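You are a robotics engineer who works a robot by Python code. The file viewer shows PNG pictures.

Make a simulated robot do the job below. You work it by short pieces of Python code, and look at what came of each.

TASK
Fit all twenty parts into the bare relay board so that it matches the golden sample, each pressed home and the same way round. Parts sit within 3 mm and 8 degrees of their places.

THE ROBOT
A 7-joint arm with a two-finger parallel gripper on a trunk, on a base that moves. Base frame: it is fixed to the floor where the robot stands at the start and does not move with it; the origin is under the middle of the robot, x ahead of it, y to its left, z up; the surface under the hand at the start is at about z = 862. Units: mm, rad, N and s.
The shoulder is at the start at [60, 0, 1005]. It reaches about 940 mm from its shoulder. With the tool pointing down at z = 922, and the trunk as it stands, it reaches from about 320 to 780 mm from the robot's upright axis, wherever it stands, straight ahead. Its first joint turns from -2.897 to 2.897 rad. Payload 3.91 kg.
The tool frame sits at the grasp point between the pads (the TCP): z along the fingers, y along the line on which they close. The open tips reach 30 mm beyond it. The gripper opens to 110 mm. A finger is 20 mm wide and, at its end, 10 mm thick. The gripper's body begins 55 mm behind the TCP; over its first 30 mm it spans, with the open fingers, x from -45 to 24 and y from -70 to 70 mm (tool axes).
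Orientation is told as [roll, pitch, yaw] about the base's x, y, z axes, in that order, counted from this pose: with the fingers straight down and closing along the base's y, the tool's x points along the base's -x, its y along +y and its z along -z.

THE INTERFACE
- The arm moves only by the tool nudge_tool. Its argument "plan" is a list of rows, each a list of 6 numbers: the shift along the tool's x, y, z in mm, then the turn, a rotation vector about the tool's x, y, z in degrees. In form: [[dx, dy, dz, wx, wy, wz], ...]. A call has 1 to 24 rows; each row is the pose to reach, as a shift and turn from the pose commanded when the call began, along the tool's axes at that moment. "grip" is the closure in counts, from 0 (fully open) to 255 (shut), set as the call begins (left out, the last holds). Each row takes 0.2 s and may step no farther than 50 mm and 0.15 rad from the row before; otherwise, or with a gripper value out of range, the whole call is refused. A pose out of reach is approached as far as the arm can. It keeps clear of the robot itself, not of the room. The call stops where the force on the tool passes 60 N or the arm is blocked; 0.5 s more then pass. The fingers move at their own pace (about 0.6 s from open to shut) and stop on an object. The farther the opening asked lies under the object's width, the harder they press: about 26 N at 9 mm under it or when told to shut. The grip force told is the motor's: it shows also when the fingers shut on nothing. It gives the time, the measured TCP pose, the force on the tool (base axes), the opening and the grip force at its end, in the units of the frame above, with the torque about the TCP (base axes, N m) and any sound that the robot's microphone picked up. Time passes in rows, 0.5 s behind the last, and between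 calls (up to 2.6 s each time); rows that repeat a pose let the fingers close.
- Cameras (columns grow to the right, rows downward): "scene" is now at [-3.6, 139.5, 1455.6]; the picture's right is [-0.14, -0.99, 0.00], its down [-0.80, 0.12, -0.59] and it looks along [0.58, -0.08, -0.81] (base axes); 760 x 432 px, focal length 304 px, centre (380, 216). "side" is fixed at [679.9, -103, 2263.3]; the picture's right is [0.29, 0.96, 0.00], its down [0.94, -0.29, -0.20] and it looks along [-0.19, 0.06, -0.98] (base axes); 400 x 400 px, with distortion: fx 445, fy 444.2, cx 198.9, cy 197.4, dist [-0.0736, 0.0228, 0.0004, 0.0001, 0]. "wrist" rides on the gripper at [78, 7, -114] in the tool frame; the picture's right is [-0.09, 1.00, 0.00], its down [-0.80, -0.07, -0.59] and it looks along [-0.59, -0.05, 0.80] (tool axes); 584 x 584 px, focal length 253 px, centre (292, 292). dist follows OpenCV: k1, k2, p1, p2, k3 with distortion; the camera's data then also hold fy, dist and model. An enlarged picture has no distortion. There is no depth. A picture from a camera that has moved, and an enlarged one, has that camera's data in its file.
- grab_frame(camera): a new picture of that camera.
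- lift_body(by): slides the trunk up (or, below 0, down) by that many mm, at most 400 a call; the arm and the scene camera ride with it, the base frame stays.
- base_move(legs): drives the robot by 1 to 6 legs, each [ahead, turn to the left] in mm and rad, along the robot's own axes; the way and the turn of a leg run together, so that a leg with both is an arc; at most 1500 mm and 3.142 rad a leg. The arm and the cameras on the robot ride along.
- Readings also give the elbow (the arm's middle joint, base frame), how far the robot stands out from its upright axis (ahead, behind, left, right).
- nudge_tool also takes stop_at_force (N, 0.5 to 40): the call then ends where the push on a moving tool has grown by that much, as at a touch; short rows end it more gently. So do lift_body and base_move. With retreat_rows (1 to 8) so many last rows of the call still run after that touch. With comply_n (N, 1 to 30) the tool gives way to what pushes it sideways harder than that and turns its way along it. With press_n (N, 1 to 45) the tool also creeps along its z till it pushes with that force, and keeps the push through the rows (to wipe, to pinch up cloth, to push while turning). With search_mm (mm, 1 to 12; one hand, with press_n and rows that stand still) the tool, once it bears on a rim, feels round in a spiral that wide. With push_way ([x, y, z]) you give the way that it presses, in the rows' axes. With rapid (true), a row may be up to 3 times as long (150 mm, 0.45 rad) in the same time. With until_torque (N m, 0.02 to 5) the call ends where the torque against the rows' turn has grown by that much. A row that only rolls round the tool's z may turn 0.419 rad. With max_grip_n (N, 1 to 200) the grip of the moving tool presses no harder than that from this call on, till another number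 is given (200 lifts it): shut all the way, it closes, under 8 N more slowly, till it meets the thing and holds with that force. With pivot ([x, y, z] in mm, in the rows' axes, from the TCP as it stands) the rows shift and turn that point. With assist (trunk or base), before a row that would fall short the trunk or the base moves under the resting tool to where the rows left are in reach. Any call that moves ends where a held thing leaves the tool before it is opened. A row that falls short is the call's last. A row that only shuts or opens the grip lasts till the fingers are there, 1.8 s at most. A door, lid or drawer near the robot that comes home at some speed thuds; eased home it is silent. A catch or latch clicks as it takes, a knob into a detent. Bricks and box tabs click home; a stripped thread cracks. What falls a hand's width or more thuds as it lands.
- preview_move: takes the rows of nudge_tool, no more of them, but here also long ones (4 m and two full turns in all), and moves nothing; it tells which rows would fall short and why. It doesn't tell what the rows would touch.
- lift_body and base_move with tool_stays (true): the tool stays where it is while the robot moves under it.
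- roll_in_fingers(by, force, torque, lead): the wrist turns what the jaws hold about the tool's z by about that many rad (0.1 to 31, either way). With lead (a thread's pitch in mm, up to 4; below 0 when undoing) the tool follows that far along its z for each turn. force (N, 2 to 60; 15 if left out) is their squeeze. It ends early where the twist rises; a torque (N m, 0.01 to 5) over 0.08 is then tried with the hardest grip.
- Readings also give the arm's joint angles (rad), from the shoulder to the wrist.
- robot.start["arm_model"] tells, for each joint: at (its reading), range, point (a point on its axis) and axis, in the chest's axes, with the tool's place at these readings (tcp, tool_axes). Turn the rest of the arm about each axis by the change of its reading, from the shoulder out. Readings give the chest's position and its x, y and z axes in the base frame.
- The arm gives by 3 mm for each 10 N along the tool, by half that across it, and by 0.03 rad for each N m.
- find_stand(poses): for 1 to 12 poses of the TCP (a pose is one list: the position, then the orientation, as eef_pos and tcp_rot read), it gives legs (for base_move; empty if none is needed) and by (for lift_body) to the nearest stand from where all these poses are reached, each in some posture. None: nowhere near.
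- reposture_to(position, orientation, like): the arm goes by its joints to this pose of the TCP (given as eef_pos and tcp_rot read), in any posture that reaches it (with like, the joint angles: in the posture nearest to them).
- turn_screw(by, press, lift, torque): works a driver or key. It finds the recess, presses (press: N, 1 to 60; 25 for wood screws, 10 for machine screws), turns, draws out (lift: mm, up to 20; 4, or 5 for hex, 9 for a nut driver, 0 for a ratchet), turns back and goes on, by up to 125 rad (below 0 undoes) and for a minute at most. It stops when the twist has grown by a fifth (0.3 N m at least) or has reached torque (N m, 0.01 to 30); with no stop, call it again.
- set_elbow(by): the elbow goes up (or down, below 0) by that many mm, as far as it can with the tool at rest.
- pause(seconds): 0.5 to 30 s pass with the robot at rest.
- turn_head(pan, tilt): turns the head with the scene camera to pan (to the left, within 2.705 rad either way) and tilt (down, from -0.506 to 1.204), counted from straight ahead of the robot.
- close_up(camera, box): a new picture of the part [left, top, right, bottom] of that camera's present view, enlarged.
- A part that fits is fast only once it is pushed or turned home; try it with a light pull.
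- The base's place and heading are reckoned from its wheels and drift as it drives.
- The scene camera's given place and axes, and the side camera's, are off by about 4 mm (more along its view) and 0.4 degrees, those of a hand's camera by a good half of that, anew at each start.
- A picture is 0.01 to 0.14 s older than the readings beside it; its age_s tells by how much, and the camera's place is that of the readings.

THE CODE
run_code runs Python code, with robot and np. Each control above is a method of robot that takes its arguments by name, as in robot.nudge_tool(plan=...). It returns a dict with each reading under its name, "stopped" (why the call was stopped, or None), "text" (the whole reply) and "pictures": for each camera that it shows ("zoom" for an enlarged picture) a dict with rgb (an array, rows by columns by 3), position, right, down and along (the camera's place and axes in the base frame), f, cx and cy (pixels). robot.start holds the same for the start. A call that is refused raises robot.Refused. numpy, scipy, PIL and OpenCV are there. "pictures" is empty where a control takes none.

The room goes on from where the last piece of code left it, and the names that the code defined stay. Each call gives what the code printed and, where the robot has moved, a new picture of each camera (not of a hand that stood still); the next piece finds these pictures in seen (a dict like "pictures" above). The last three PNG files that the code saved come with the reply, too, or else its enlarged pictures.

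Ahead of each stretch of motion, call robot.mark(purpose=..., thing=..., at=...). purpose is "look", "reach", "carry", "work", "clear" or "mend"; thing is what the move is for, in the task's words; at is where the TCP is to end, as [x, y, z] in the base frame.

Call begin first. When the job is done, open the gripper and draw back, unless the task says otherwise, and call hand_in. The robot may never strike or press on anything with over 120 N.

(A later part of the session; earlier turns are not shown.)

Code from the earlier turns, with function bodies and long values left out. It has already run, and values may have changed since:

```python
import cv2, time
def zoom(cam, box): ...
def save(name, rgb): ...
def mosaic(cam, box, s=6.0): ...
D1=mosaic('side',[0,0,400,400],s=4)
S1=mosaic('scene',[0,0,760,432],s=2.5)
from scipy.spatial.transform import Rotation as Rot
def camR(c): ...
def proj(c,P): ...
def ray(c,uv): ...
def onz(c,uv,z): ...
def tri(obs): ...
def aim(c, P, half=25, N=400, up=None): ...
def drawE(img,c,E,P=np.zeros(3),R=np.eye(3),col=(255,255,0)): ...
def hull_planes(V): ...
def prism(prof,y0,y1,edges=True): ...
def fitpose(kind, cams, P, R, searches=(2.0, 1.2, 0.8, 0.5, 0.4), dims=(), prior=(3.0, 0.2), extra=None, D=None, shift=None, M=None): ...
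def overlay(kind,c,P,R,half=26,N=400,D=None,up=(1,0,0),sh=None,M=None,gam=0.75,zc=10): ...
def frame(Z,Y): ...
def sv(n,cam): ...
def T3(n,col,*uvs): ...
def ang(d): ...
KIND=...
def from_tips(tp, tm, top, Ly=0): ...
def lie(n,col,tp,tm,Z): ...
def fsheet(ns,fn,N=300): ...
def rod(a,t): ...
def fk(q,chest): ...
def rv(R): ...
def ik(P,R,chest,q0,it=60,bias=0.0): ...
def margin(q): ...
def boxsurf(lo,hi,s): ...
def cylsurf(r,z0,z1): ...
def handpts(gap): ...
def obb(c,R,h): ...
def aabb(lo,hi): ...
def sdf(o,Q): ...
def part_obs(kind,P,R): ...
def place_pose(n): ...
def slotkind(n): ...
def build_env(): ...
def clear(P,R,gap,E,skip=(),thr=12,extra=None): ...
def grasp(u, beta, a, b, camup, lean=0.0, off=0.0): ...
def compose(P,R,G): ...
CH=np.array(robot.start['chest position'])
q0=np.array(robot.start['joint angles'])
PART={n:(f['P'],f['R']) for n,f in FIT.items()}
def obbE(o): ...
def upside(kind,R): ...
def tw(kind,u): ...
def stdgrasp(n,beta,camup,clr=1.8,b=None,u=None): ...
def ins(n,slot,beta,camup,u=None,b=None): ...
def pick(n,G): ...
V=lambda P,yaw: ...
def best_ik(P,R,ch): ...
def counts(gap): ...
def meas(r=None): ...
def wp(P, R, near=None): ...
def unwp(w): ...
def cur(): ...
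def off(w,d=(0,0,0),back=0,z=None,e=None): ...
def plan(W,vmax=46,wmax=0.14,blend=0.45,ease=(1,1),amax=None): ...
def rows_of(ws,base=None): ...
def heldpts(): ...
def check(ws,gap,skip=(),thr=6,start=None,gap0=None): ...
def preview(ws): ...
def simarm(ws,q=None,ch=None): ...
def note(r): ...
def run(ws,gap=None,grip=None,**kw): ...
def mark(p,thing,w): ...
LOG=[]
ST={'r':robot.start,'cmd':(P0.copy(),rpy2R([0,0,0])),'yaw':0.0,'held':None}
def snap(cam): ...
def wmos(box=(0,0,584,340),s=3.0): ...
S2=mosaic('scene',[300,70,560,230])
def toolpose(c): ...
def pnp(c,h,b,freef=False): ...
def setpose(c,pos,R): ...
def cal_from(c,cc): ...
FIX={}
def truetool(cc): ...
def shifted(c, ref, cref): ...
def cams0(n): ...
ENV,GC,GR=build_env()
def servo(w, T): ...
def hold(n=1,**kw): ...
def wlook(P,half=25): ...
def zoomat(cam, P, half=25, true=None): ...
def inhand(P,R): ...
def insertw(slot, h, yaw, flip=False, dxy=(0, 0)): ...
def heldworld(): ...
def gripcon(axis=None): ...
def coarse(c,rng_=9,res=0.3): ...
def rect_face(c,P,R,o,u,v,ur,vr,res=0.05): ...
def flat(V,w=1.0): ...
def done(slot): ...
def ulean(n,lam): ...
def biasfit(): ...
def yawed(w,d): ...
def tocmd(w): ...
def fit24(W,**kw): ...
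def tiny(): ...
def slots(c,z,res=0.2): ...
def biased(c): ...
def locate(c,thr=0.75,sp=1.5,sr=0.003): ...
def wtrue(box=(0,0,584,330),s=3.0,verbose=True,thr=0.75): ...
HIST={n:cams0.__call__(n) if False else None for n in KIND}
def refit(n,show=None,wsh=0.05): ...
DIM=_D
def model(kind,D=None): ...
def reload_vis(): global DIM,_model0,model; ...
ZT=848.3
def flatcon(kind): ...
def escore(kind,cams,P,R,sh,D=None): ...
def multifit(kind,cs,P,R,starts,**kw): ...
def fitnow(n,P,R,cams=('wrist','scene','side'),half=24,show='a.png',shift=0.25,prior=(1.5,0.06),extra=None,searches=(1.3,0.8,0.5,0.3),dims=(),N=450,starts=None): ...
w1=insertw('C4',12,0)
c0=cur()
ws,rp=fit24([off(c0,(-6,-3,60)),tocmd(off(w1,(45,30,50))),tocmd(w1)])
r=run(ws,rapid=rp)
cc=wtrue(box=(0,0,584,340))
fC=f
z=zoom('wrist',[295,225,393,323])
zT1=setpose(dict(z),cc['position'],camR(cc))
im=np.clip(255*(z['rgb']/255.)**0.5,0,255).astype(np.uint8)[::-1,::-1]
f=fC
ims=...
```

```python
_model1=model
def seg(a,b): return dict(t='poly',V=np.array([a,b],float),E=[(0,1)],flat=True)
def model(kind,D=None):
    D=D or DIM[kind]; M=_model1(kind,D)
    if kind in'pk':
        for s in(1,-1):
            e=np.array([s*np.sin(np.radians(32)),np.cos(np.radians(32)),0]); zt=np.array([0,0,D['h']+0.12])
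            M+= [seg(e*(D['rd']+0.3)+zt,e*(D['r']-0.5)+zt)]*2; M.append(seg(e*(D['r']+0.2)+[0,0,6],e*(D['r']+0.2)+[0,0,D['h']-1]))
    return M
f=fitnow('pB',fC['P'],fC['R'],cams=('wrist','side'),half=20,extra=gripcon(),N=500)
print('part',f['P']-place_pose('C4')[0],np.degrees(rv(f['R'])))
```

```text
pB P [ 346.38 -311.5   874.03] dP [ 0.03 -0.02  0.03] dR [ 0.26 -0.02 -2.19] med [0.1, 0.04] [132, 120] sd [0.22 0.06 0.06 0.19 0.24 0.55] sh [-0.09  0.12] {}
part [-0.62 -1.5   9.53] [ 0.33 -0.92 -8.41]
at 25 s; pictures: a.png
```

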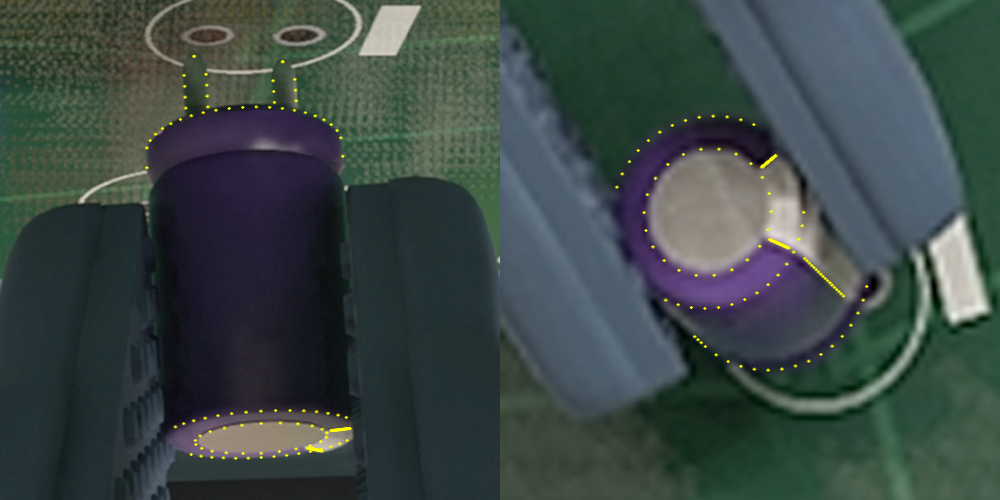

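```python
def run(ws,gap=None,grip=None,**kw):
    ws=list(ws); nch=int(np.ceil(len(ws)/24)); size=int(np.ceil(len(ws)/nch))
    if gap is not None: grip=counts(gap)
    for i in range(0,len(ws),size):
        ch=ws[i:i+size]; a=dict(kw); w0=cur()
        if grip is not None: a['grip']=grip
        r=robot.nudge_tool(plan=rows_of(ch),**a); ST['cmd']=unwp(ch[-1]); ST['yaw']=ch[-1][5]; note(r)
        P,R=meas(r); wm=wp(P,R,ch[-1][5])
        if r['stopped']:
            pl=np.array([w0]+ch); t=np.linspace(0,len(pl)-1,40*len(pl)); dn=np.stack([np.interp(t,np.arange(len(pl)),pl[:,j]) for j in range(6)],1)
            d=dn-wm; d[:,5]=(d[:,5]+180)%360-180; j=np.argmin(np.linalg.norm(d*[1,1,1,2,2,2],axis=1)); ST['cmd']=unwp(dn[j]); ST['yaw']=dn[j][5]; break
        if np.linalg.norm(P-ST['cmd'][0])>3 and np.linalg.norm(r['force'])<3: print('  (resync position)'); ST['cmd']=(P,ST['cmd'][1])
    return r
def note(r):
    ST['r']=r; P,R=meas(r); LOG.append({k:v for k,v in r.items() if k!='pictures'})
    extra=[l for l in r['text'].split('\n') if not any(l.startswith(k) for k in('clock','eef_pos','tcp_rot','force:','wrist_torque','finger_gap','grasp_force','joint angles','elbow','trunk travel','robot x','stands out','chest','head pan','joints allow','stopped in'))]
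    w=wp(P,R,ST['yaw']); print('t',r['clock'],'tip',w[:3].round(1),w[3:].round(1),'F',r['force'],'gap',r['finger_gap'],'gf',r['grasp_force'],'| err',(P-ST['cmd'][0]).round(1),np.degrees(rv(R@ST['cmd'][1].T)).round(1),'|',(r['stopped'] or '')[:150],extra)
def sethand(f): ST['held']=(ST['held'][0],*inhand(f['P'],f['R']))
def report(f,slot,flip=False):
    P,R=place_pose(slot); R=R@np.diag([-1,-1,1]) if flip else R
    print(slot,'offset',f['P']-P,'tilt/yaw',np.degrees(rv(f['R']@R.T)),'pin tips',(f['P']-7*f['R'][:,2]-P))
sethand(f)
wa=servo(insertw('C4',9.5,ST['yaw']),ST['T']); ws=plan([wa],wmax=0.08); print(len(ws),wa,simarm(ws))
r=run(ws); print(r['joint angles'])
wtrue(); f=fitnow('pB',*heldworld(),cams=('wrist','side'),half=20,extra=gripcon(),N=400,starts=[(0,0,0)]); report(f,'C4')
```

```text
5 [ 347.27 -307.66  890.6    -0.28  -44.81   20.45] ((0.27, 0, 4), array([ 0.71,  0.46, -0.6 ,  2.23,  1.25,  1.13, -2.56]))
t 26.5 tip [ 348.  -307.1  889.3] [ -0.2 -45.1  20.4] F [0.4, -0.7, -0.9] gap 14.2 gf 25.9 | err [ 0.6  0.5 -1.4] [ 0.1 -0.3 -0. ] |  []
[0.695, 0.469, -0.618, 2.225, 1.267, 1.141, -2.576]
holes 36 slots 0 rms 0.83 true tip [ 348.6  -308.73  886.96   -0.19  -45.01   20.38] true-expected [-0.92 -0.69 -1.25  0.15  0.01 -0.17] true-cmd [ 1.33 -1.07 -3.64  0.09 -0.2  -0.08]
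pB P [ 346.72 -309.96  874.62] dP [-0.81 -0.38  0.13] dR [-0.63  1.13 -1.62] med [0.14, 0.07] [129, 115] sd [0.2  0.08 0.06 0.2  0.26 0.66] sh [-0.08  0.16] {}
C4 offset [-0.28  0.04 10.12] tilt/yaw [-0.62  0.95 -1.52] pin tips [-0.4  -0.04  3.12]
at 27 s; pictures: scene, wrist, side, a.png
```

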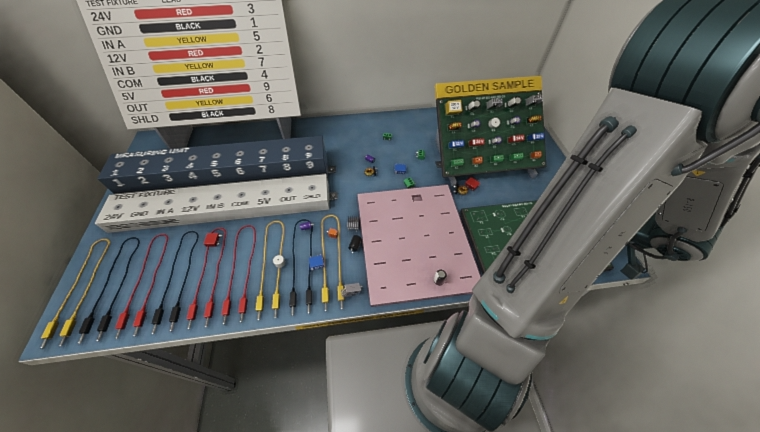

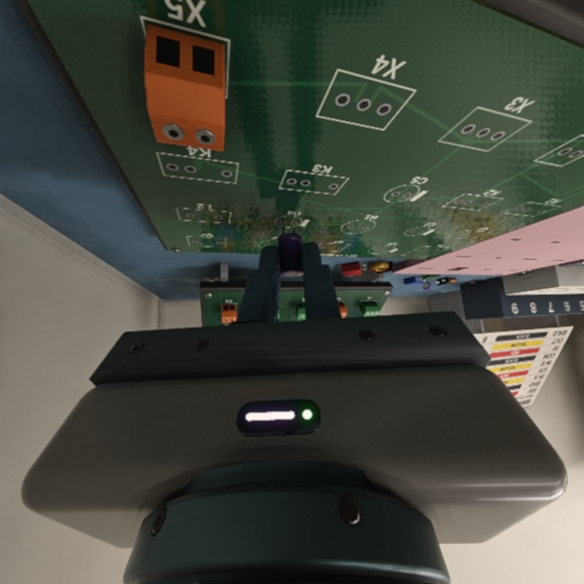

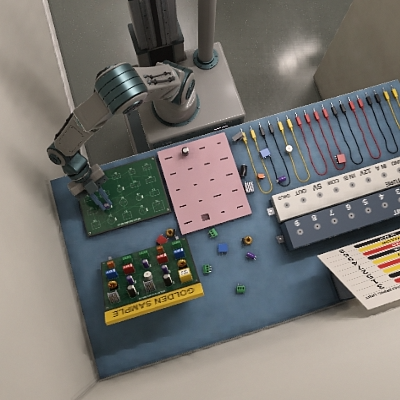

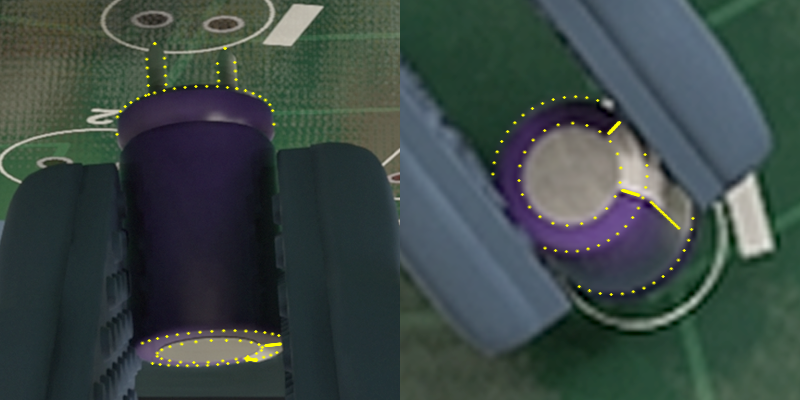

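```python
def blendhand(f,w=0.5):
    n,Ph,Rh=ST['held']; P2,R2=inhand(f['P'],f['R']); ST['held']=(n,Ph+w*(P2-Ph),Rh@Rot.from_rotvec(w*rv(Rh.T@R2)).as_matrix())
def pressin(slot,flip=False,F=20,dxy=(0,0)):
    h0=(heldworld()[0]-place_pose(slot)[0])[2]; hs=[max(min(h0,10.5),8.5)]; hs.append(hs[0]-0.7)
    while hs[-1]>-7.5: hs.append(hs[-1]-1.5)
    ws=[]
    for h in hs:
        w=servo(insertw(slot,h,ST['yaw'],flip,dxy),ST['T']); z=unwp(w)[1][:,2]; Fz=np.clip((4.5-h)*1.6,0,16); w[:2]+=-0.15*Fz*z[2]*z[:2]; ws.append(w)
    r=run(ws,stop_at_force=F); return r
blendhand(f)
mark('work','purple capacitor',insertw('C4',0,0))
r=pressin('C4')
wtrue(); f=fitnow('pB',*heldworld(),cams=('wrist','side'),half=20,extra=gripcon(),N=400,starts=[(0,0,0)]); report(f,'C4')
```

```text
t 30.0 tip [ 347.2 -309.6  879.1] [ -0.1 -45.3  20.9] F [-0.8, -0.2, -0.3] gap 14.2 gf 26.0 | err [-1.  -2.   7.2] [-0.  -0.  -0.2] | stopped in row 14: the force on the tool changed by as much as was asked; the commanded pose now lies on the row's line, as far along as the tool got ['heard: snap']
holes 28 slots 0 rms 0.84 true tip [ 348.14 -308.83  876.77    0.03  -45.21   20.8 ] true-expected [-0.66 -0.56 -0.81  0.03  0.13 -0.12] true-cmd [ 0.43 -1.15 -2.44  0.09  0.06 -0.21]
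pB P [ 347.71 -309.44  864.64] dP [1.02 0.41 0.28] dR [ 0.37 -1.53  0.84] med [0.07, 0.09] [114, 118] sd [0.19 0.09 0.07 0.2  0.23 0.64] sh [-0.26  0.11] {}
C4 offset [0.71 0.56 0.14] tilt/yaw [ 0.28 -1.29  0.72] pin tips [ 0.87  0.6  -6.86]
at 30 s; pictures: scene, wrist, side, a.png
```

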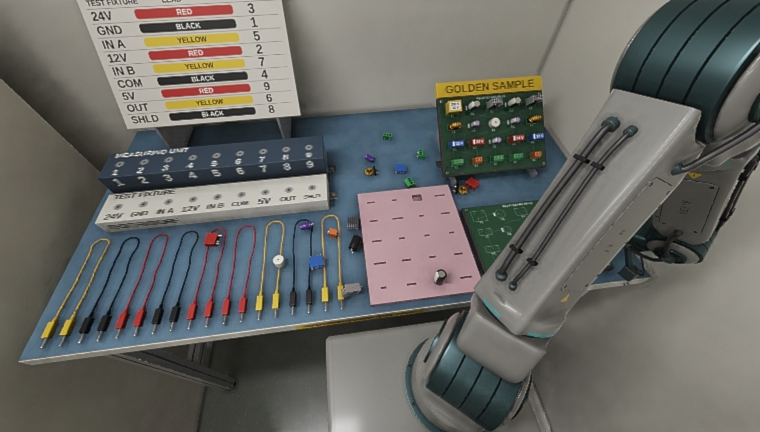

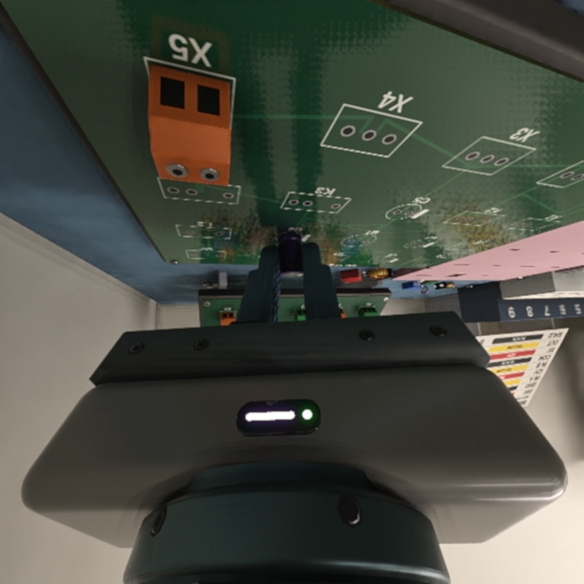

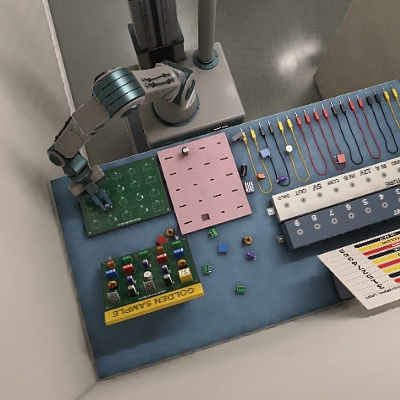

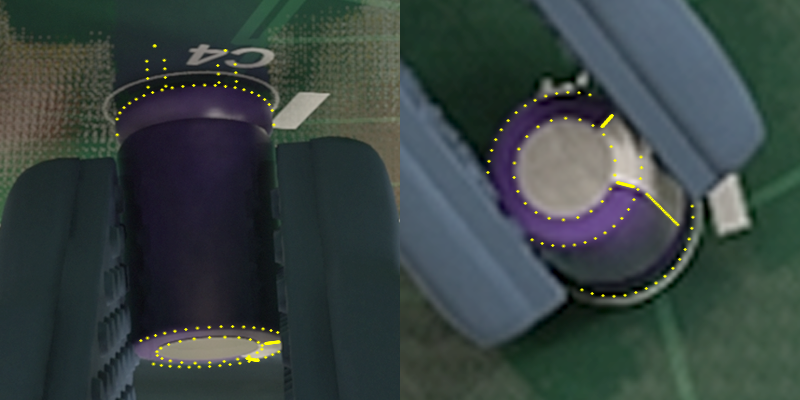

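```python
done('C4')
z=zoom('wrist',[320,225,417,322]); zL=setpose(dict(z),ST['wc']['position'],camR(ST['wc']))
LOW1=cc
Pq=np.array([512,-125,865.]); vs=[aim(c,Pq,45,620,up=u) for c,u in((FIX['S0'],(0,0,1)),(FIX['W1'],(0,0,1)),(zL,(0,0,1)),(FIX['D0'],(1,0,0)),(FIX['W0'],(1,0,0)),(LOW1,(0,0,1)))]
ims=[]
for v in vs:
    im=np.clip(255*(v['rgb']/255.)**0.6,0,255).astype(np.uint8)
    for o in ENV['gold'][:1]+ENV['stand'][:1]: drawE(im,v,obbE(o))
    ims.append(im)
save('a.png',np.vstack([np.hstack(ims[:3]),np.hstack(ims[3:])])); print(GC,GR)
```

```text
[ 587.98 -236.01  943.44] [[ 0.77 -0.   -0.64]
 [ 0.    1.    0.  ]
 [ 0.64 -0.    0.77]]
at 30 s; pictures: a.png
```

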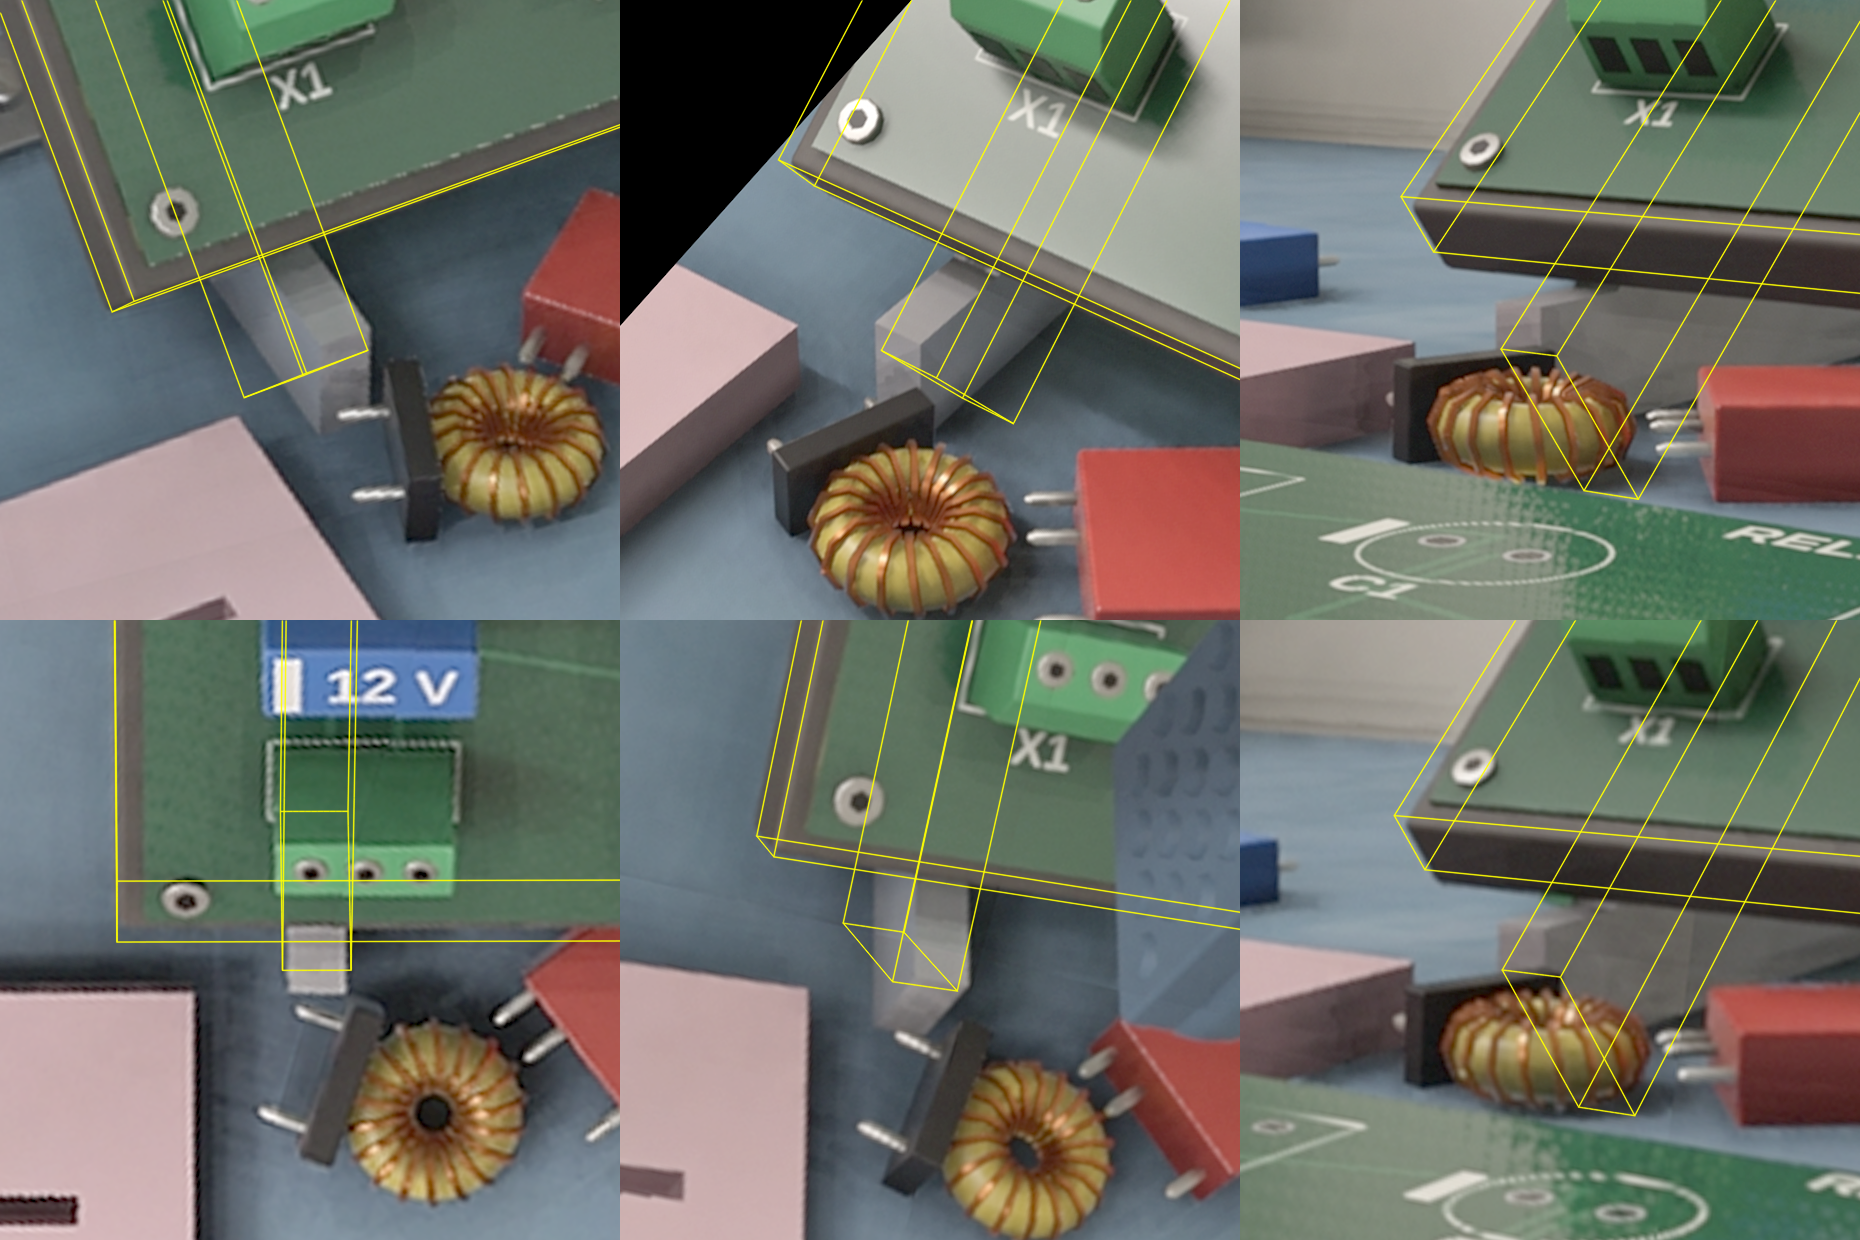

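```python
def tv(*o): return tri([(vs[i],(uv[0]-620*(i%3),uv[1]-620*(i//3))) for i,uv in o])
print('lip top',tv((0,(116,306)),(1,(793,160)),(2,(1413,203)),(5,(1407,822)),(4,(765,835))))
print('foot L',tv((0,(318,350)),(1,(876,324)),(2,(1498,303)),(3,(289,993))))
print('foot R',tv((0,(371,328)),(1,(920,350)),(2,(1541,304)),(3,(346,993))))
for i,uv in((2,(1450,266)),(5,(1442,882)),(2,(1850,305)),(5,(1850,925))):
    v=vs[i]; d=ray(v,(uv[0]-620*(i%3),uv[1]-620*(i//3))); o=v['position']; t=(-97.8-(o-GC)@GR[:,0])/(d@GR[:,0]); p=o+t*d; print('lip bottom',p,GR.T@(p-GC))
# transformer in the first low view (picture was turned 180 deg, rows 150..450, x3)
def zt(u,v): return (584-u/3,584-(150+v/3))
for nm,uv in(('pinA',(750,484)),('pinB',(862,504)),('pinC',(971,487))): print(nm,onz(zT1,zt(*uv),ZT))
for nm,uv in(('cornerL',(668,402)),('cornerF',(755,444)),('edgeR',(1080,393))): print(nm,onz(zT1,zt(*uv),ZT+7))
for uv in((0,600),(230,495),(470,378)): print('plate inner foot line',onz(zT1,zt(*uv),ZT))
Pq=np.array([660,-122,900.]); v=aim(setpose(S2,FIX['S0']['position'],camR(FIX['S0'])),Pq,130,800,up=(0,0,1)); im=np.clip(255*(v['rgb']/255.)**0.6,0,255).astype(np.uint8); drawE(im,v,obbE(ENV['gold'][0])); vS=v
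v=aim(FIX['D0'],[690,-130,1020],80,800,up=(1,0,0)); im2=np.clip(255*(v['rgb']/255.)**0.6,0,255).astype(np.uint8); drawE(im2,v,obbE(ENV['gold'][0])); vD=v
save('a.png',np.hstack([im,im2]))
```

```text
lip top (array([515.85, -96.2 , 877.76]), [1.403951656304787, 0.5140690210794621, 0.6180392098698094, 0.6376959270561893, 0.4337893347227883])
foot L (array([ 503.16, -121.93,  866.68]), [0.3311214870301707, 0.09775949132125838, 0.30968907305920096, 0.15224659516907785])
foot R (array([ 502.82, -130.24,  867.08]), [0.0991072845519004, 0.5066032851217058, 0.3533462632567127, 0.22208362954167388])
lip bottom [523.56 -97.29 867.99] [-97.8  138.77 -16.34]
lip bottom [523.34 -97.76 868.25] [-97.8  138.29 -16.  ]
lip bottom [ 523.42 -168.4   868.2 ] [-97.8   67.66 -16.08]
lip bottom [ 523.51 -167.63  868.09] [-97.8   68.43 -16.23]
pinA [ 568.41 -181.24  848.3 ]
pinB [ 559.1  -195.07  848.3 ]
pinC [ 564.66 -203.1   848.3 ]
cornerL [ 571.97 -172.76  855.3 ]
cornerF [ 552.55 -188.48  855.3 ]
edgeR [ 570.27 -211.93  855.3 ]
plate inner foot line [ 531.89 -129.75  848.3 ]
plate inner foot line [ 569.95 -130.7   848.3 ]
plate inner foot line [ 622.56 -130.11  848.3 ]
at 30 s; pictures: a.png
```

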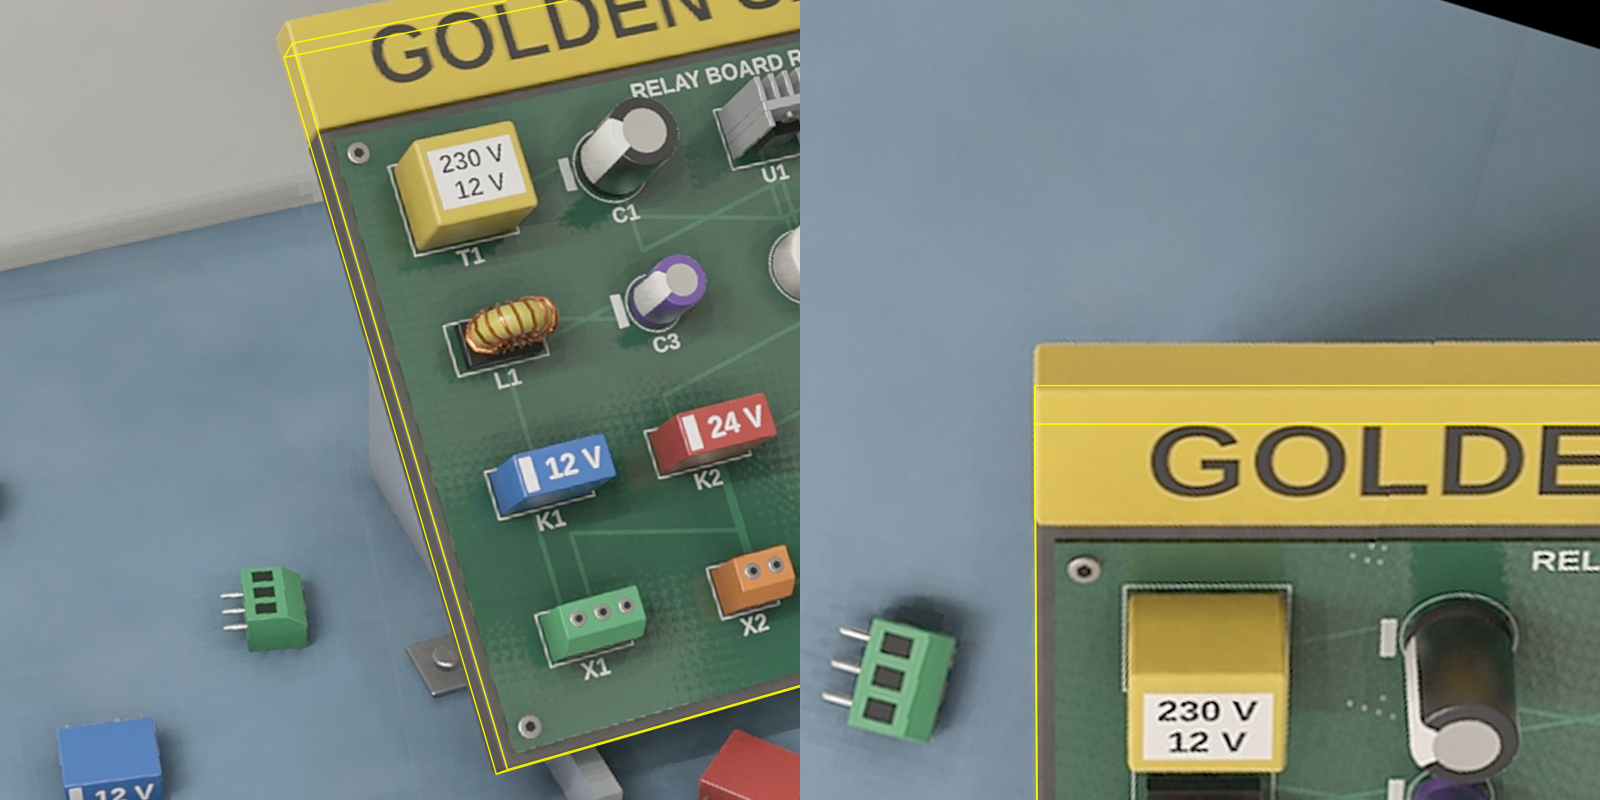

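```python
def ony(c,uv,y):
    d=ray(c,uv); return c['position']+d*(y-c['position'][1])/d[1]
print('plate rear bottom',onz(vS,(372,472),ZT),ony(vS,(372,472),-122),'rear up',ony(vS,(369,350),-122))
for uv in((1036,345),(1036,392),(1036,524)):
    d=ray(vD,(uv[0]-800,uv[1])); o=vD['position']
    for Zz in(0,-16):
        t=(Zz-(o-GC)@GR[:,2])/(d@GR[:,2]); print(uv,Zz,o+t*d,GR.T@(o+t*d-GC))
cS1=setpose(S1,FIX['S0']['position'],camR(FIX['S0'])); cD1=setpose(D1,FIX['D0']['position'],camR(FIX['D0']))
print('platform front-left top',tri([(cS1,(818,848)),(cD1,(980,450))]))
Sn=mosaic('scene',[380,0,760,432],s=2.0); Sn=setpose(Sn,FIX['S0']['position'],camR(FIX['S0'])); Dn=mosaic('side',[0,0,260,260],s=3.4); Dn=setpose(Dn,FIX['D0']['position'],camR(FIX['D0']))
def drawarm(c,q,ch):
    im=np.clip(255*(c['rgb']/255.)**0.7,0,255).astype(np.uint8); p,r,pts_,ax=fk(q,ch)
    for P in list(pts_)+[p]:
        u=proj(c,P); sc=c['f']/((P-c['position'])@np.asarray(c['along']))
        cv2.circle(im,tuple(np.round(u).astype(int)),3,(255,0,0),-1); cv2.circle(im,tuple(np.round(u).astype(int)),int(45*sc),(255,255,0),1,cv2.LINE_AA)
    return im
q=np.array(ST['r']['joint angles']); ch=np.array(ST['r']['chest position'])
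a=drawarm(Dn,q,ch); b=drawarm(cD1,q0,CH)[:884,400:1100]; save('a.png',np.hstack([a,b])); save('b.png',drawarm(cS1,q0,CH)[:500,850:1600])
```

```text
plate rear bottom [ 687.72 -122.55  848.3 ] [ 686.26 -122.    849.59] rear up [ 688.15 -122.    900.64]
(1036, 345) 0 [ 700.76  -97.31 1038.17] [147.34 138.64   0.  ]
(1036, 345) -16 [ 701.02  -97.2  1017.49] [134.25 138.76 -16.  ]
(1036, 392) 0 [ 691.54  -97.27 1030.42] [135.31 138.68   0.  ]
(1036, 392) -16 [ 691.65  -97.15 1009.62] [122.01 138.81 -16.  ]
(1036, 524) 0 [ 665.02  -97.15 1008.15] [100.67 138.82  -0.  ]
(1036, 524) -16 [664.69 -97.03 986.97] [ 86.79 138.95 -16.  ]
platform front-left top (array([164.37, 215.42, 846.63]), [0.0416723191796589, 0.041672319179703814])
at 30 s; pictures: a.png, b.png
```

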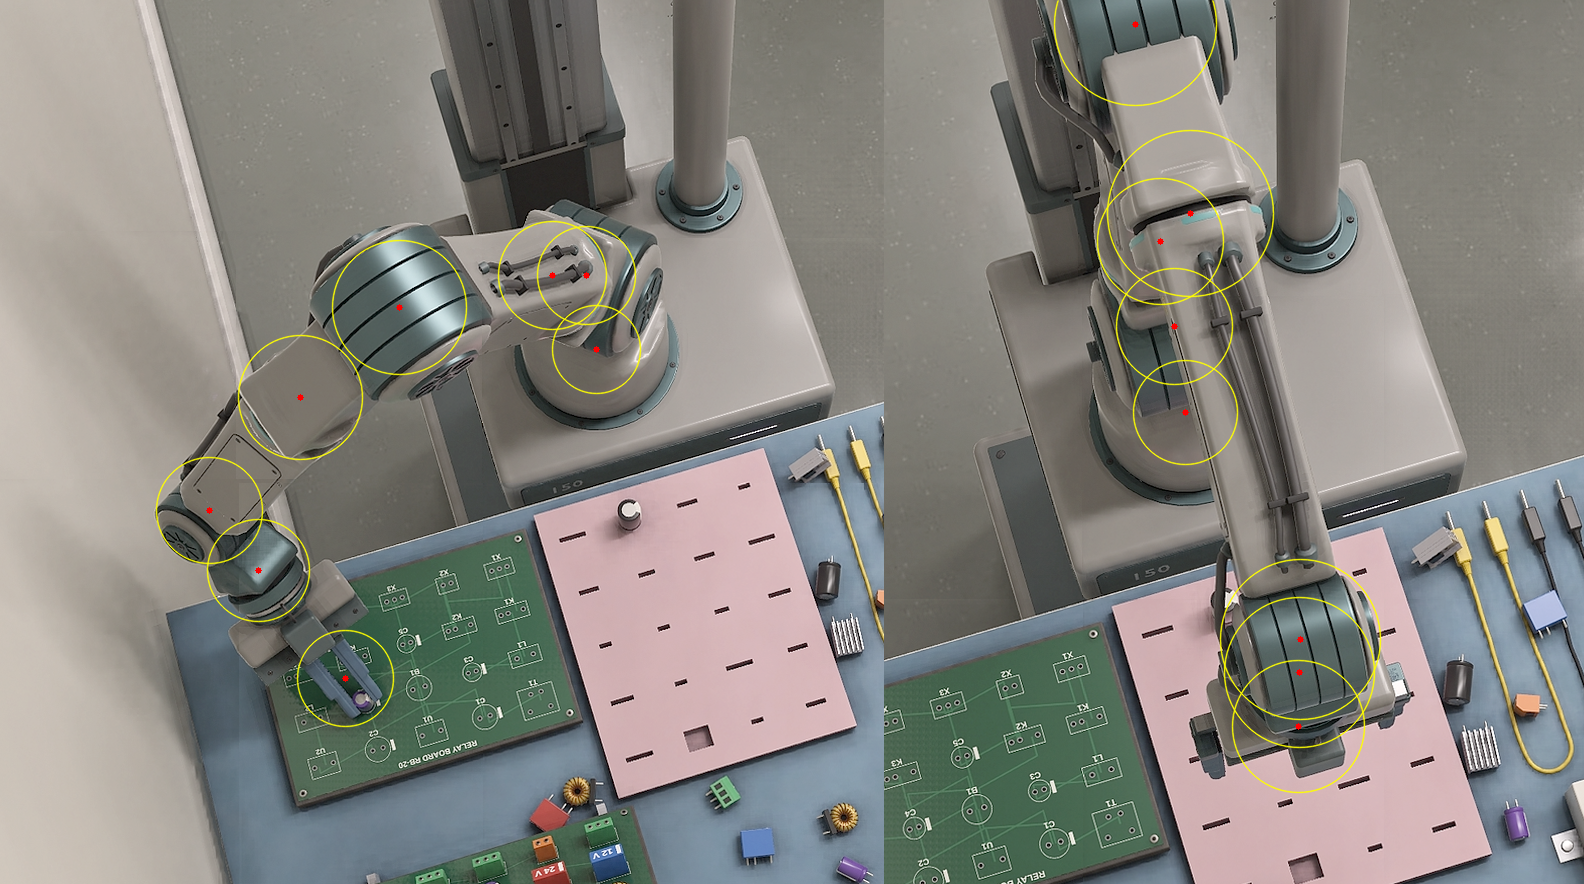

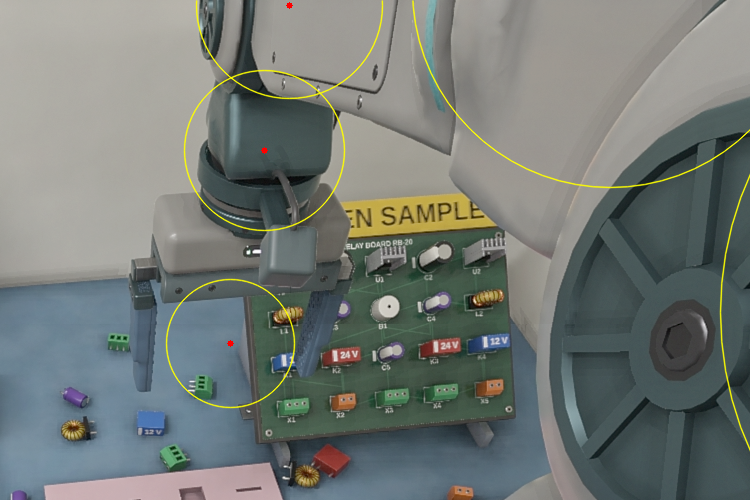

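```python
_sdf0=sdf
def sdf(o,Q):
    if isinstance(o,np.ndarray): return (Q@o[:,:3].T+o[:,3]).max(1)
    return _sdf0(o,Q)
def poly_y(prof,y0,y1): return hull_planes(prism(prof,y0,y1)['V'])
ENV['gold'][0]=obb(GC+GR@[18.5,0,-8.1],GR,(116.5,139,8.1))
ENV['stand']=[poly_y([(502.8,ZT),(502.8,867.2),(523,876),(688,1008),(688,ZT)],y,y+8.4) for y in(-130.4,-350.1)]+[aabb((578,-122,ZT),(604,-100,ZT+4))]
ENV['table']=[aabb((205,-472,ZT-30),(853,790,ZT+0.7))]
ENV['foam']=[aabb((214,-108.2,ZT),(502,126.1,860.2))]
KIND['T']='T'; PART['T']=(np.array([568.8,-194.0,ZT+7.3]),rod((0,0,1),np.radians(37.5))); ENV['T']=part_obs('T',*PART['T'])
def minclr(P,R,gap,E,names,thr=10):
    d=clear(P,R,gap,{k:E[k] for k in names},thr=thr); return (min(d.values()) if d else thr),d
near=['table','gold','stand','foam','board','LB','rA']
res=[]
for beta in(70,80,90,100,110,120,130,140):
    for b in(2,5,8,11,14,17):
        for clr in(2.2,4,6):
            for camup in(0,1):
                a=-6.25+clr+10*abs(np.cos(np.radians(beta))); G=grasp((1,0),beta,a,b,camup); P,R=compose(*PART['rA'],G)
                m,d=minclr(P,R,28.8+4,ENV,[k for k in near if k not in('rA','table')]); res.append((m,beta,b,clr,camup,d))
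res.sort(key=lambda x:-x[0])
for r_ in res[:12]: print('rA',r_)
res=[]
for beta in(45,60,75,90,105,120,135):
    for b in(8,10,12,14,17,20):
        for clr in(2.2,4):
            for camup in(0,1):
                a=-6.5+clr+10*abs(np.cos(np.radians(beta))); G=grasp((-1,0),beta,a,b,camup); P,R=compose(*PART['LB'],G)
                m,d=minclr(P,R,26.5+4,ENV,[k for k in near if k not in('LB','table')]); m2,d2=minclr(P,R,26.5+4,ENV,[k for k in near if k not in('LB','table','rA')]); res.append((m,beta,b,clr,camup,d,m2,d2))
res.sort(key=lambda x:-x[0])
for r_ in res[:6]: print('LB',r_)
for r_ in res:
    if r_[1]==45 and r_[3]==2.2 and r_[4]==1: print('LB without rA',r_[1:5],r_[7])
```

```text
rA (1.7, 140, 2, 6, 0, {'fing/gold': 1.7, 'fing/stand': 1.9, 'fing/LB': 1.7})
rA (1.7, 140, 2, 6, 1, {'cam/foam': 3.9, 'fing/gold': 1.7, 'fing/stand': 1.9, 'fing/LB': 1.7})
rA (1.4, 140, 5, 4, 0, {'fing/gold': 1.4, 'fing/stand': 2.2, 'fing/LB': 1.9})
rA (1.4, 140, 5, 4, 1, {'cam/foam': 2.0, 'fing/gold': 1.4, 'fing/stand': 2.2, 'fing/LB': 1.9})
rA (1.2, 130, 2, 4, 0, {'fing/gold': 1.2, 'fing/stand': 2.5, 'fing/LB': 1.4})
rA (1.2, 130, 2, 4, 1, {'fing/gold': 1.2, 'fing/stand': 2.5, 'fing/LB': 1.4})
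rA (0.8, 130, 2, 2.2, 0, {'fing/gold': 2.0, 'fing/stand': 2.0, 'fing/LB': 0.8})
rA (0.8, 130, 2, 2.2, 1, {'fing/gold': 2.0, 'fing/stand': 2.0, 'fing/LB': 0.8})
rA (0.7, 140, 2, 4, 0, {'fing/gold': 2.9, 'fing/stand': 1.9, 'fing/LB': 0.7})
rA (0.7, 140, 2, 4, 1, {'cam/foam': 1.9, 'fing/gold': 2.9, 'fing/stand': 1.9, 'fing/LB': 0.7})
rA (0.7, 140, 5, 2.2, 0, {'fing/gold': 2.4, 'fing/stand': 1.7, 'fing/LB': 0.7})
rA (0.7, 140, 8, 2.2, 0, {'fing/gold': 0.9, 'fing/stand': 0.7, 'fing/LB': 2.4})
LB (0.6, 60, 8, 4, 0, {'fing/gold': 3.2, 'fing/stand': 1.6, 'fing/rA': 0.6}, 1.6, {'fing/gold': 3.2, 'fing/stand': 1.6})
LB (0.6, 60, 8, 4, 1, {'fing/gold': 3.2, 'fing/stand': 1.6, 'fing/rA': 0.6}, 1.6, {'fing/gold': 3.2, 'fing/stand': 1.6})
LB (0.5, 75, 8, 4, 0, {'fing/gold': 1.6, 'fing/stand': 0.5, 'fing/foam': 9.0, 'fing/rA': 1.8}, 0.5, {'fing/gold': 1.6, 'fing/stand': 0.5, 'fing/foam': 9.0})
LB (0.5, 75, 8, 4, 1, {'fing/gold': 1.6, 'fing/stand': 0.5, 'fing/foam': 9.0, 'fing/rA': 1.8}, 0.5, {'fing/gold': 1.6, 'fing/stand': 0.5, 'fing/foam': 9.0})
LB (0.4, 75, 8, 2.2, 0, {'fing/gold': 1.8, 'fing/stand': 0.4, 'fing/foam': 8.9, 'fing/rA': 1.4}, 0.4, {'fing/gold': 1.8, 'fing/stand': 0.4, 'fing/foam': 8.9})
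LB (0.4, 75, 8, 2.2, 1, {'fing/gold': 1.8, 'fing/stand': 0.4, 'fing/foam': 8.9, 'fing/rA': 1.4}, 0.4, {'fing/gold': 1.8, 'fing/stand': 0.4, 'fing/foam': 8.9})
LB without rA (45, 8, 2.2, 1) {'body/gold': 4.3, 'fing/gold': 4.7, 'fing/stand': 3.2}
LB without rA (45, 10, 2.2, 1) {'body/gold': 4.6, 'fing/gold': 5.3, 'fing/stand': 5.1}
LB without rA (45, 12, 2.2, 1) {'body/gold': 4.6, 'fing/gold': 5.9, 'fing/stand': 7.0}
LB without rA (45, 14, 2.2, 1) {'body/gold': 4.4, 'fing/gold': 6.5, 'fing/stand': 8.9}
LB without rA (45, 17, 2.2, 1) {'body/gold': 4.7, 'fing/gold': 7.4}
LB without rA (45, 20, 2.2, 1) {'body/gold': 5.7, 'fing/gold': 8.3}
at 30 s; pictures: none, as the robot has not moved
```

```python
def clear(P,R,gap,E,skip=(),thr=12,extra=None):
    out={}; H=handpts(gap)
    if extra is not None: H['held']=extra
    for hn,Q in H.items():
        Q=P+Q@R.T; c=Q.mean(0); rad=np.linalg.norm(Q-c,axis=1).max()
        for en,os_ in E.items():
            if en in skip: continue
            d=min([sdf(o,Q).min() for o in os_ if sdf(o,c[None])[0]<rad+thr]+[99])
            if d<thr: out[hn+'/'+en]=round(float(d),1)
    return out
def vgrasp(n,tip,yaw,pitch=0,roll=0):
    P,R=PART[n]; return np.r_[P+R@np.array(tip,float),roll,pitch,yaw]
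P,R=PART['rA']; azZ=np.degrees(np.arctan2(R[1,2],R[0,2])); print(azZ)
for Yc in(12,14,16):
    for yaw in(azZ+90,azZ-90):
        w=vgrasp('rA',(2.5,Yc,12.3),yaw); w[2]=ZT+8.9; print(Yc,w,clear(*unwp(w),30,ENV,thr=14))
```

```text
-52.78135285012796
12 [ 490.79 -181.92  857.2     0.      0.     37.22] {'fing/table': 8.2, 'fing/gold': 0.0, 'fing/rA': 1.7, 'fing/LB': -0.7}
12 [ 490.79 -181.92  857.2     0.      0.   -142.78] {'cam/gold': 5.6, 'fing/table': 8.2, 'fing/gold': 0.0, 'fing/rA': 1.7, 'fing/LB': -0.7}
14 [ 489.19 -183.13  857.2     0.      0.     37.22] {'fing/table': 8.2, 'fing/gold': 1.0, 'fing/rA': 1.7, 'fing/LB': 0.5}
14 [ 489.19 -183.13  857.2     0.      0.   -142.78] {'cam/gold': 7.0, 'fing/table': 8.2, 'fing/gold': 1.0, 'fing/rA': 1.7, 'fing/LB': 0.5}
16 [ 487.6  -184.34  857.2     0.      0.     37.22] {'fing/table': 8.2, 'fing/gold': 2.4, 'fing/rA': 1.7, 'fing/LB': 2.0}
16 [ 487.6  -184.34  857.2     0.      0.   -142.78] {'cam/gold': 8.5, 'fing/table': 8.2, 'fing/gold': 2.4, 'fing/rA': 1.7, 'fing/LB': 2.0}
at 30 s; pictures: none, as the robot has not moved
```

```python
def pinchA(tilt=20,Yfar=4.5,hpin=8.7):
    P,R=PART['rA']; azZ=np.degrees(np.arctan2(R[1,2],R[0,2])); t=np.radians(tilt); Yc=Yfar+10*np.cos(t)
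    w=vgrasp('rA',(0,Yc,12.3),azZ+90,-tilt); w[2]=ZT+hpin-(Yc-11)*np.tan(t); return w
for tilt in(15,20,25):
    for Yf in(3,5): w=pinchA(tilt,Yf); print(tilt,Yf,w,clear(*unwp(w),29,ENV,thr=14))
wg=pinchA(20,4.5); pre=off(wg,back=25)
def leave(back=25,up=45):
    c=cur(); a=off(c,(0,0,10),back=back); return [a,off(a,(0,0,up-10))]
c0=cur(); ws,rp=fit24([off(c0,(0,0,45),back=10),tocmd(off(pre,(-15,-10,25))),tocmd(pre)]); print(len(ws),check(ws,29),simarm(ws)[0])
mark('clear','purple capacitor',off(c0,(0,0,45),back=10)); r=hold(1,gap=29)
mark('reach','red relay',wg); r=run(ws,rapid=rp)
wtrue(); im,f=refit('rA'); im2,f2=refit('LB'); save('a.png',np.hstack([im,im2]))
```

```text
15 3 [ 490.29 -182.36  856.56    0.    -15.     37.22] {'fing/table': 5.0, 'fing/gold': 4.7, 'fing/rA': 1.3, 'fing/LB': 0.3}
15 5 [ 488.7  -183.57  856.02    0.    -15.     37.22] {'fing/table': 4.4, 'fing/gold': 6.3, 'fing/rA': 1.3, 'fing/LB': 1.6}
20 3 [ 490.5  -182.2   856.49    0.    -20.     37.22] {'fing/table': 4.1, 'fing/gold': 5.8, 'fing/rA': 1.1, 'fing/LB': 0.6}
20 5 [ 488.91 -183.41  855.76    0.    -20.     37.22] {'fing/table': 3.3, 'fing/gold': 7.6, 'fing/rA': 1.1, 'fing/LB': 1.6}
25 3 [ 490.77 -182.    856.5     0.    -25.     37.22] {'fing/table': 3.3, 'fing/gold': 7.0, 'fing/rA': 1.0, 'fing/LB': 1.4}
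25 5 [ 489.17 -183.21  855.57    0.    -25.     37.22] {'fing/table': 2.3, 'fing/gold': 8.8, 'fing/rA': 1.0, 'fing/LB': 1.6}
8 {'fing/C4': (4.7, 0)} (0.35, 0, 4)
t 30.6 tip [ 348.7 -307.8  878.9] [ -0.1 -45.1  20.9] F [1.4, -0.2, 0.2] gap 29.6 gf 0.1 | err [ 1.  -0.  -0.2] [-0.1  0.1 -0.2] |  ['mean force: [-0.92, -0.15, -0.31]']
t 32.7 tip [ 482.8 -186.5  879.1] [  0.  -20.   37.2] F [-0.8, 1.2, 0.0] gap 29.6 gf 0.1 | err [ 1.   0.5 -1.2] [-0.  0.  0.] |  []
holes 6 slots 7 rms 0.61 true tip [ 484.17 -187.14  877.17    0.05  -19.93   37.17] true-expected [-1.65  0.1  -0.92 -0.02 -0.    0.03] true-cmd [ 2.39 -0.14 -3.16  0.05  0.07 -0.05]
rA P [ 492.92 -164.89  854.39] dP [-0.02  0.02 -0.11] dR [-0.47  0.14  0.03] med [0.12, 0.17, 0.13, 0.1] sh [ 0.   -0.    0.06  0.12 -0.08 -0.1   0.03 -0.03]
LB P [ 489.37 -127.17  855.58] dP [-0.04  0.01  0.19] dR [ 0.05 -0.05 -0.08] med [0.06, 0.15, 0.12, 0.07] sh [ 0.    0.    0.17 -0.02 -0.1   0.11 -0.04 -0.03]
at 33 s; pictures: scene, wrist, side, a.png
```

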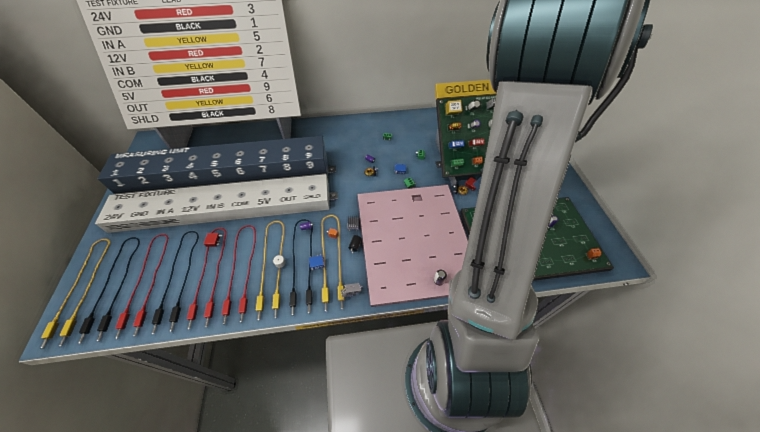

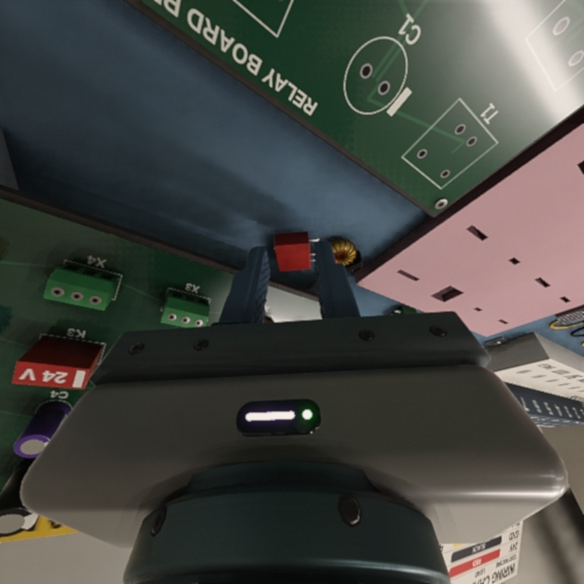

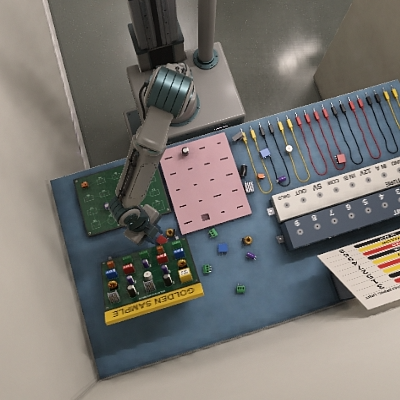

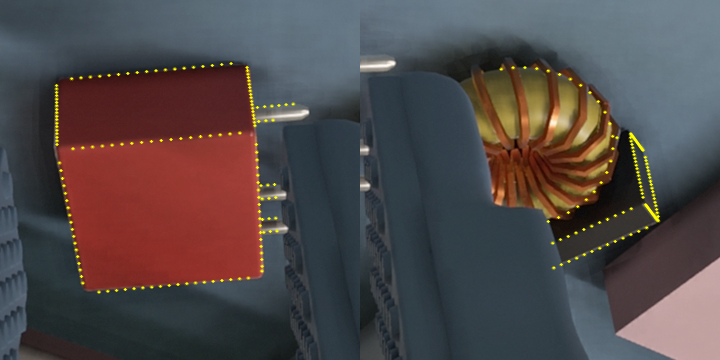

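```python
wg=pinchA(20,4.8,9.2); wc=servo(wg,ST['T']); ws=plan([off(wc,back=12),wc],vmax=7)
r=run(ws,stop_at_force=4)
if not r['stopped']: r=hold(1,grip=255)
wtrue(); f=fitnow('rA',*PART['rA'],cams=('wrist','side'),half=22,N=400,starts=[(0,0,0)])
ST['held']=('rA',*inhand(f['P'],f['R'])); ENV.pop('rA')
def setw(P,R,yaw):
    n,Ph,Rh=ST['held']; Rt=R@Rh.T; return wp(P-Rt@Ph,Rt,near=yaw)
def lying(ctr,az,upv,h,zc=12):
    # part lying with its top toward azimuth az, part axis upv pointing up, axis at height h
    Z=ang(az); up=np.array([0,0,1.]); u=np.array(upv,float); A=np.stack([u,np.cross([0,0,1.],u),[0,0,1.]],1); B=np.stack([up,np.cross(Z,up),Z],1); R=B@A.T
    return np.array([ctr[0],ctr[1],h])-zc*Z,R
tgt=lying((441,-50),-125,(1,0,0),860.2+6.25); ws_=setw(*tgt,0); print(ws_)
c0=cur(); d=ST['cmd'][0]-ST['T'][0]
ws,rp=fit24([off(c0,(-14,-12,5)),off(c0,(-24,-10,45)),off(ws_,d+[0,0,30]),off(ws_,d+[0,0,5])]); print(len(ws),check(ws,25),simarm(ws)[0])
```

```text
t 34.4 tip [ 486.8 -184.   858.8] [  0.  -20.   37.2] F [-1.0, 0.0, 0.3] gap 29.6 gf 0.1 | err [ 0.1 -0.8 -0.7] [-0.   0.1 -0.1] |  []
t 35.0 tip [ 486.9 -183.9  858.5] [  0.  -20.   37.2] F [-0.1, -0.4, 0.4] gap 23.9 gf 25.7 | err [ 0.2 -0.7 -1. ] [-0.   0.1 -0.1] |  ['mean force: [0.16, -0.31, 0.45]']
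holes 6 slots 4 rms 0.59 true tip [ 488.53 -184.97  857.04    0.06  -19.92   37.16] true-expected [ 1.21  0.18 -1.    0.    0.08 -0.  ] true-cmd [ 1.86 -1.84 -2.46  0.12  0.15 -0.15]
rA P [ 493.67 -165.83  854.9 ] dP [ 0.76 -0.93  0.51] dR [1.65 1.33 0.9 ] med [0.06, 0.08] [51, 80] sd [0.19 0.12 0.18 0.22 0.33 0.26] sh [ 0.   -0.14] {}
[428.07 -40.76 868.58  -0.57 -20.42 -35.79]
13 {'held/table': (3.9, 0), 'held/LB': (1.2, 0)} (0.1, 12, 4)
at 35 s; pictures: scene, wrist, side, a.png
```

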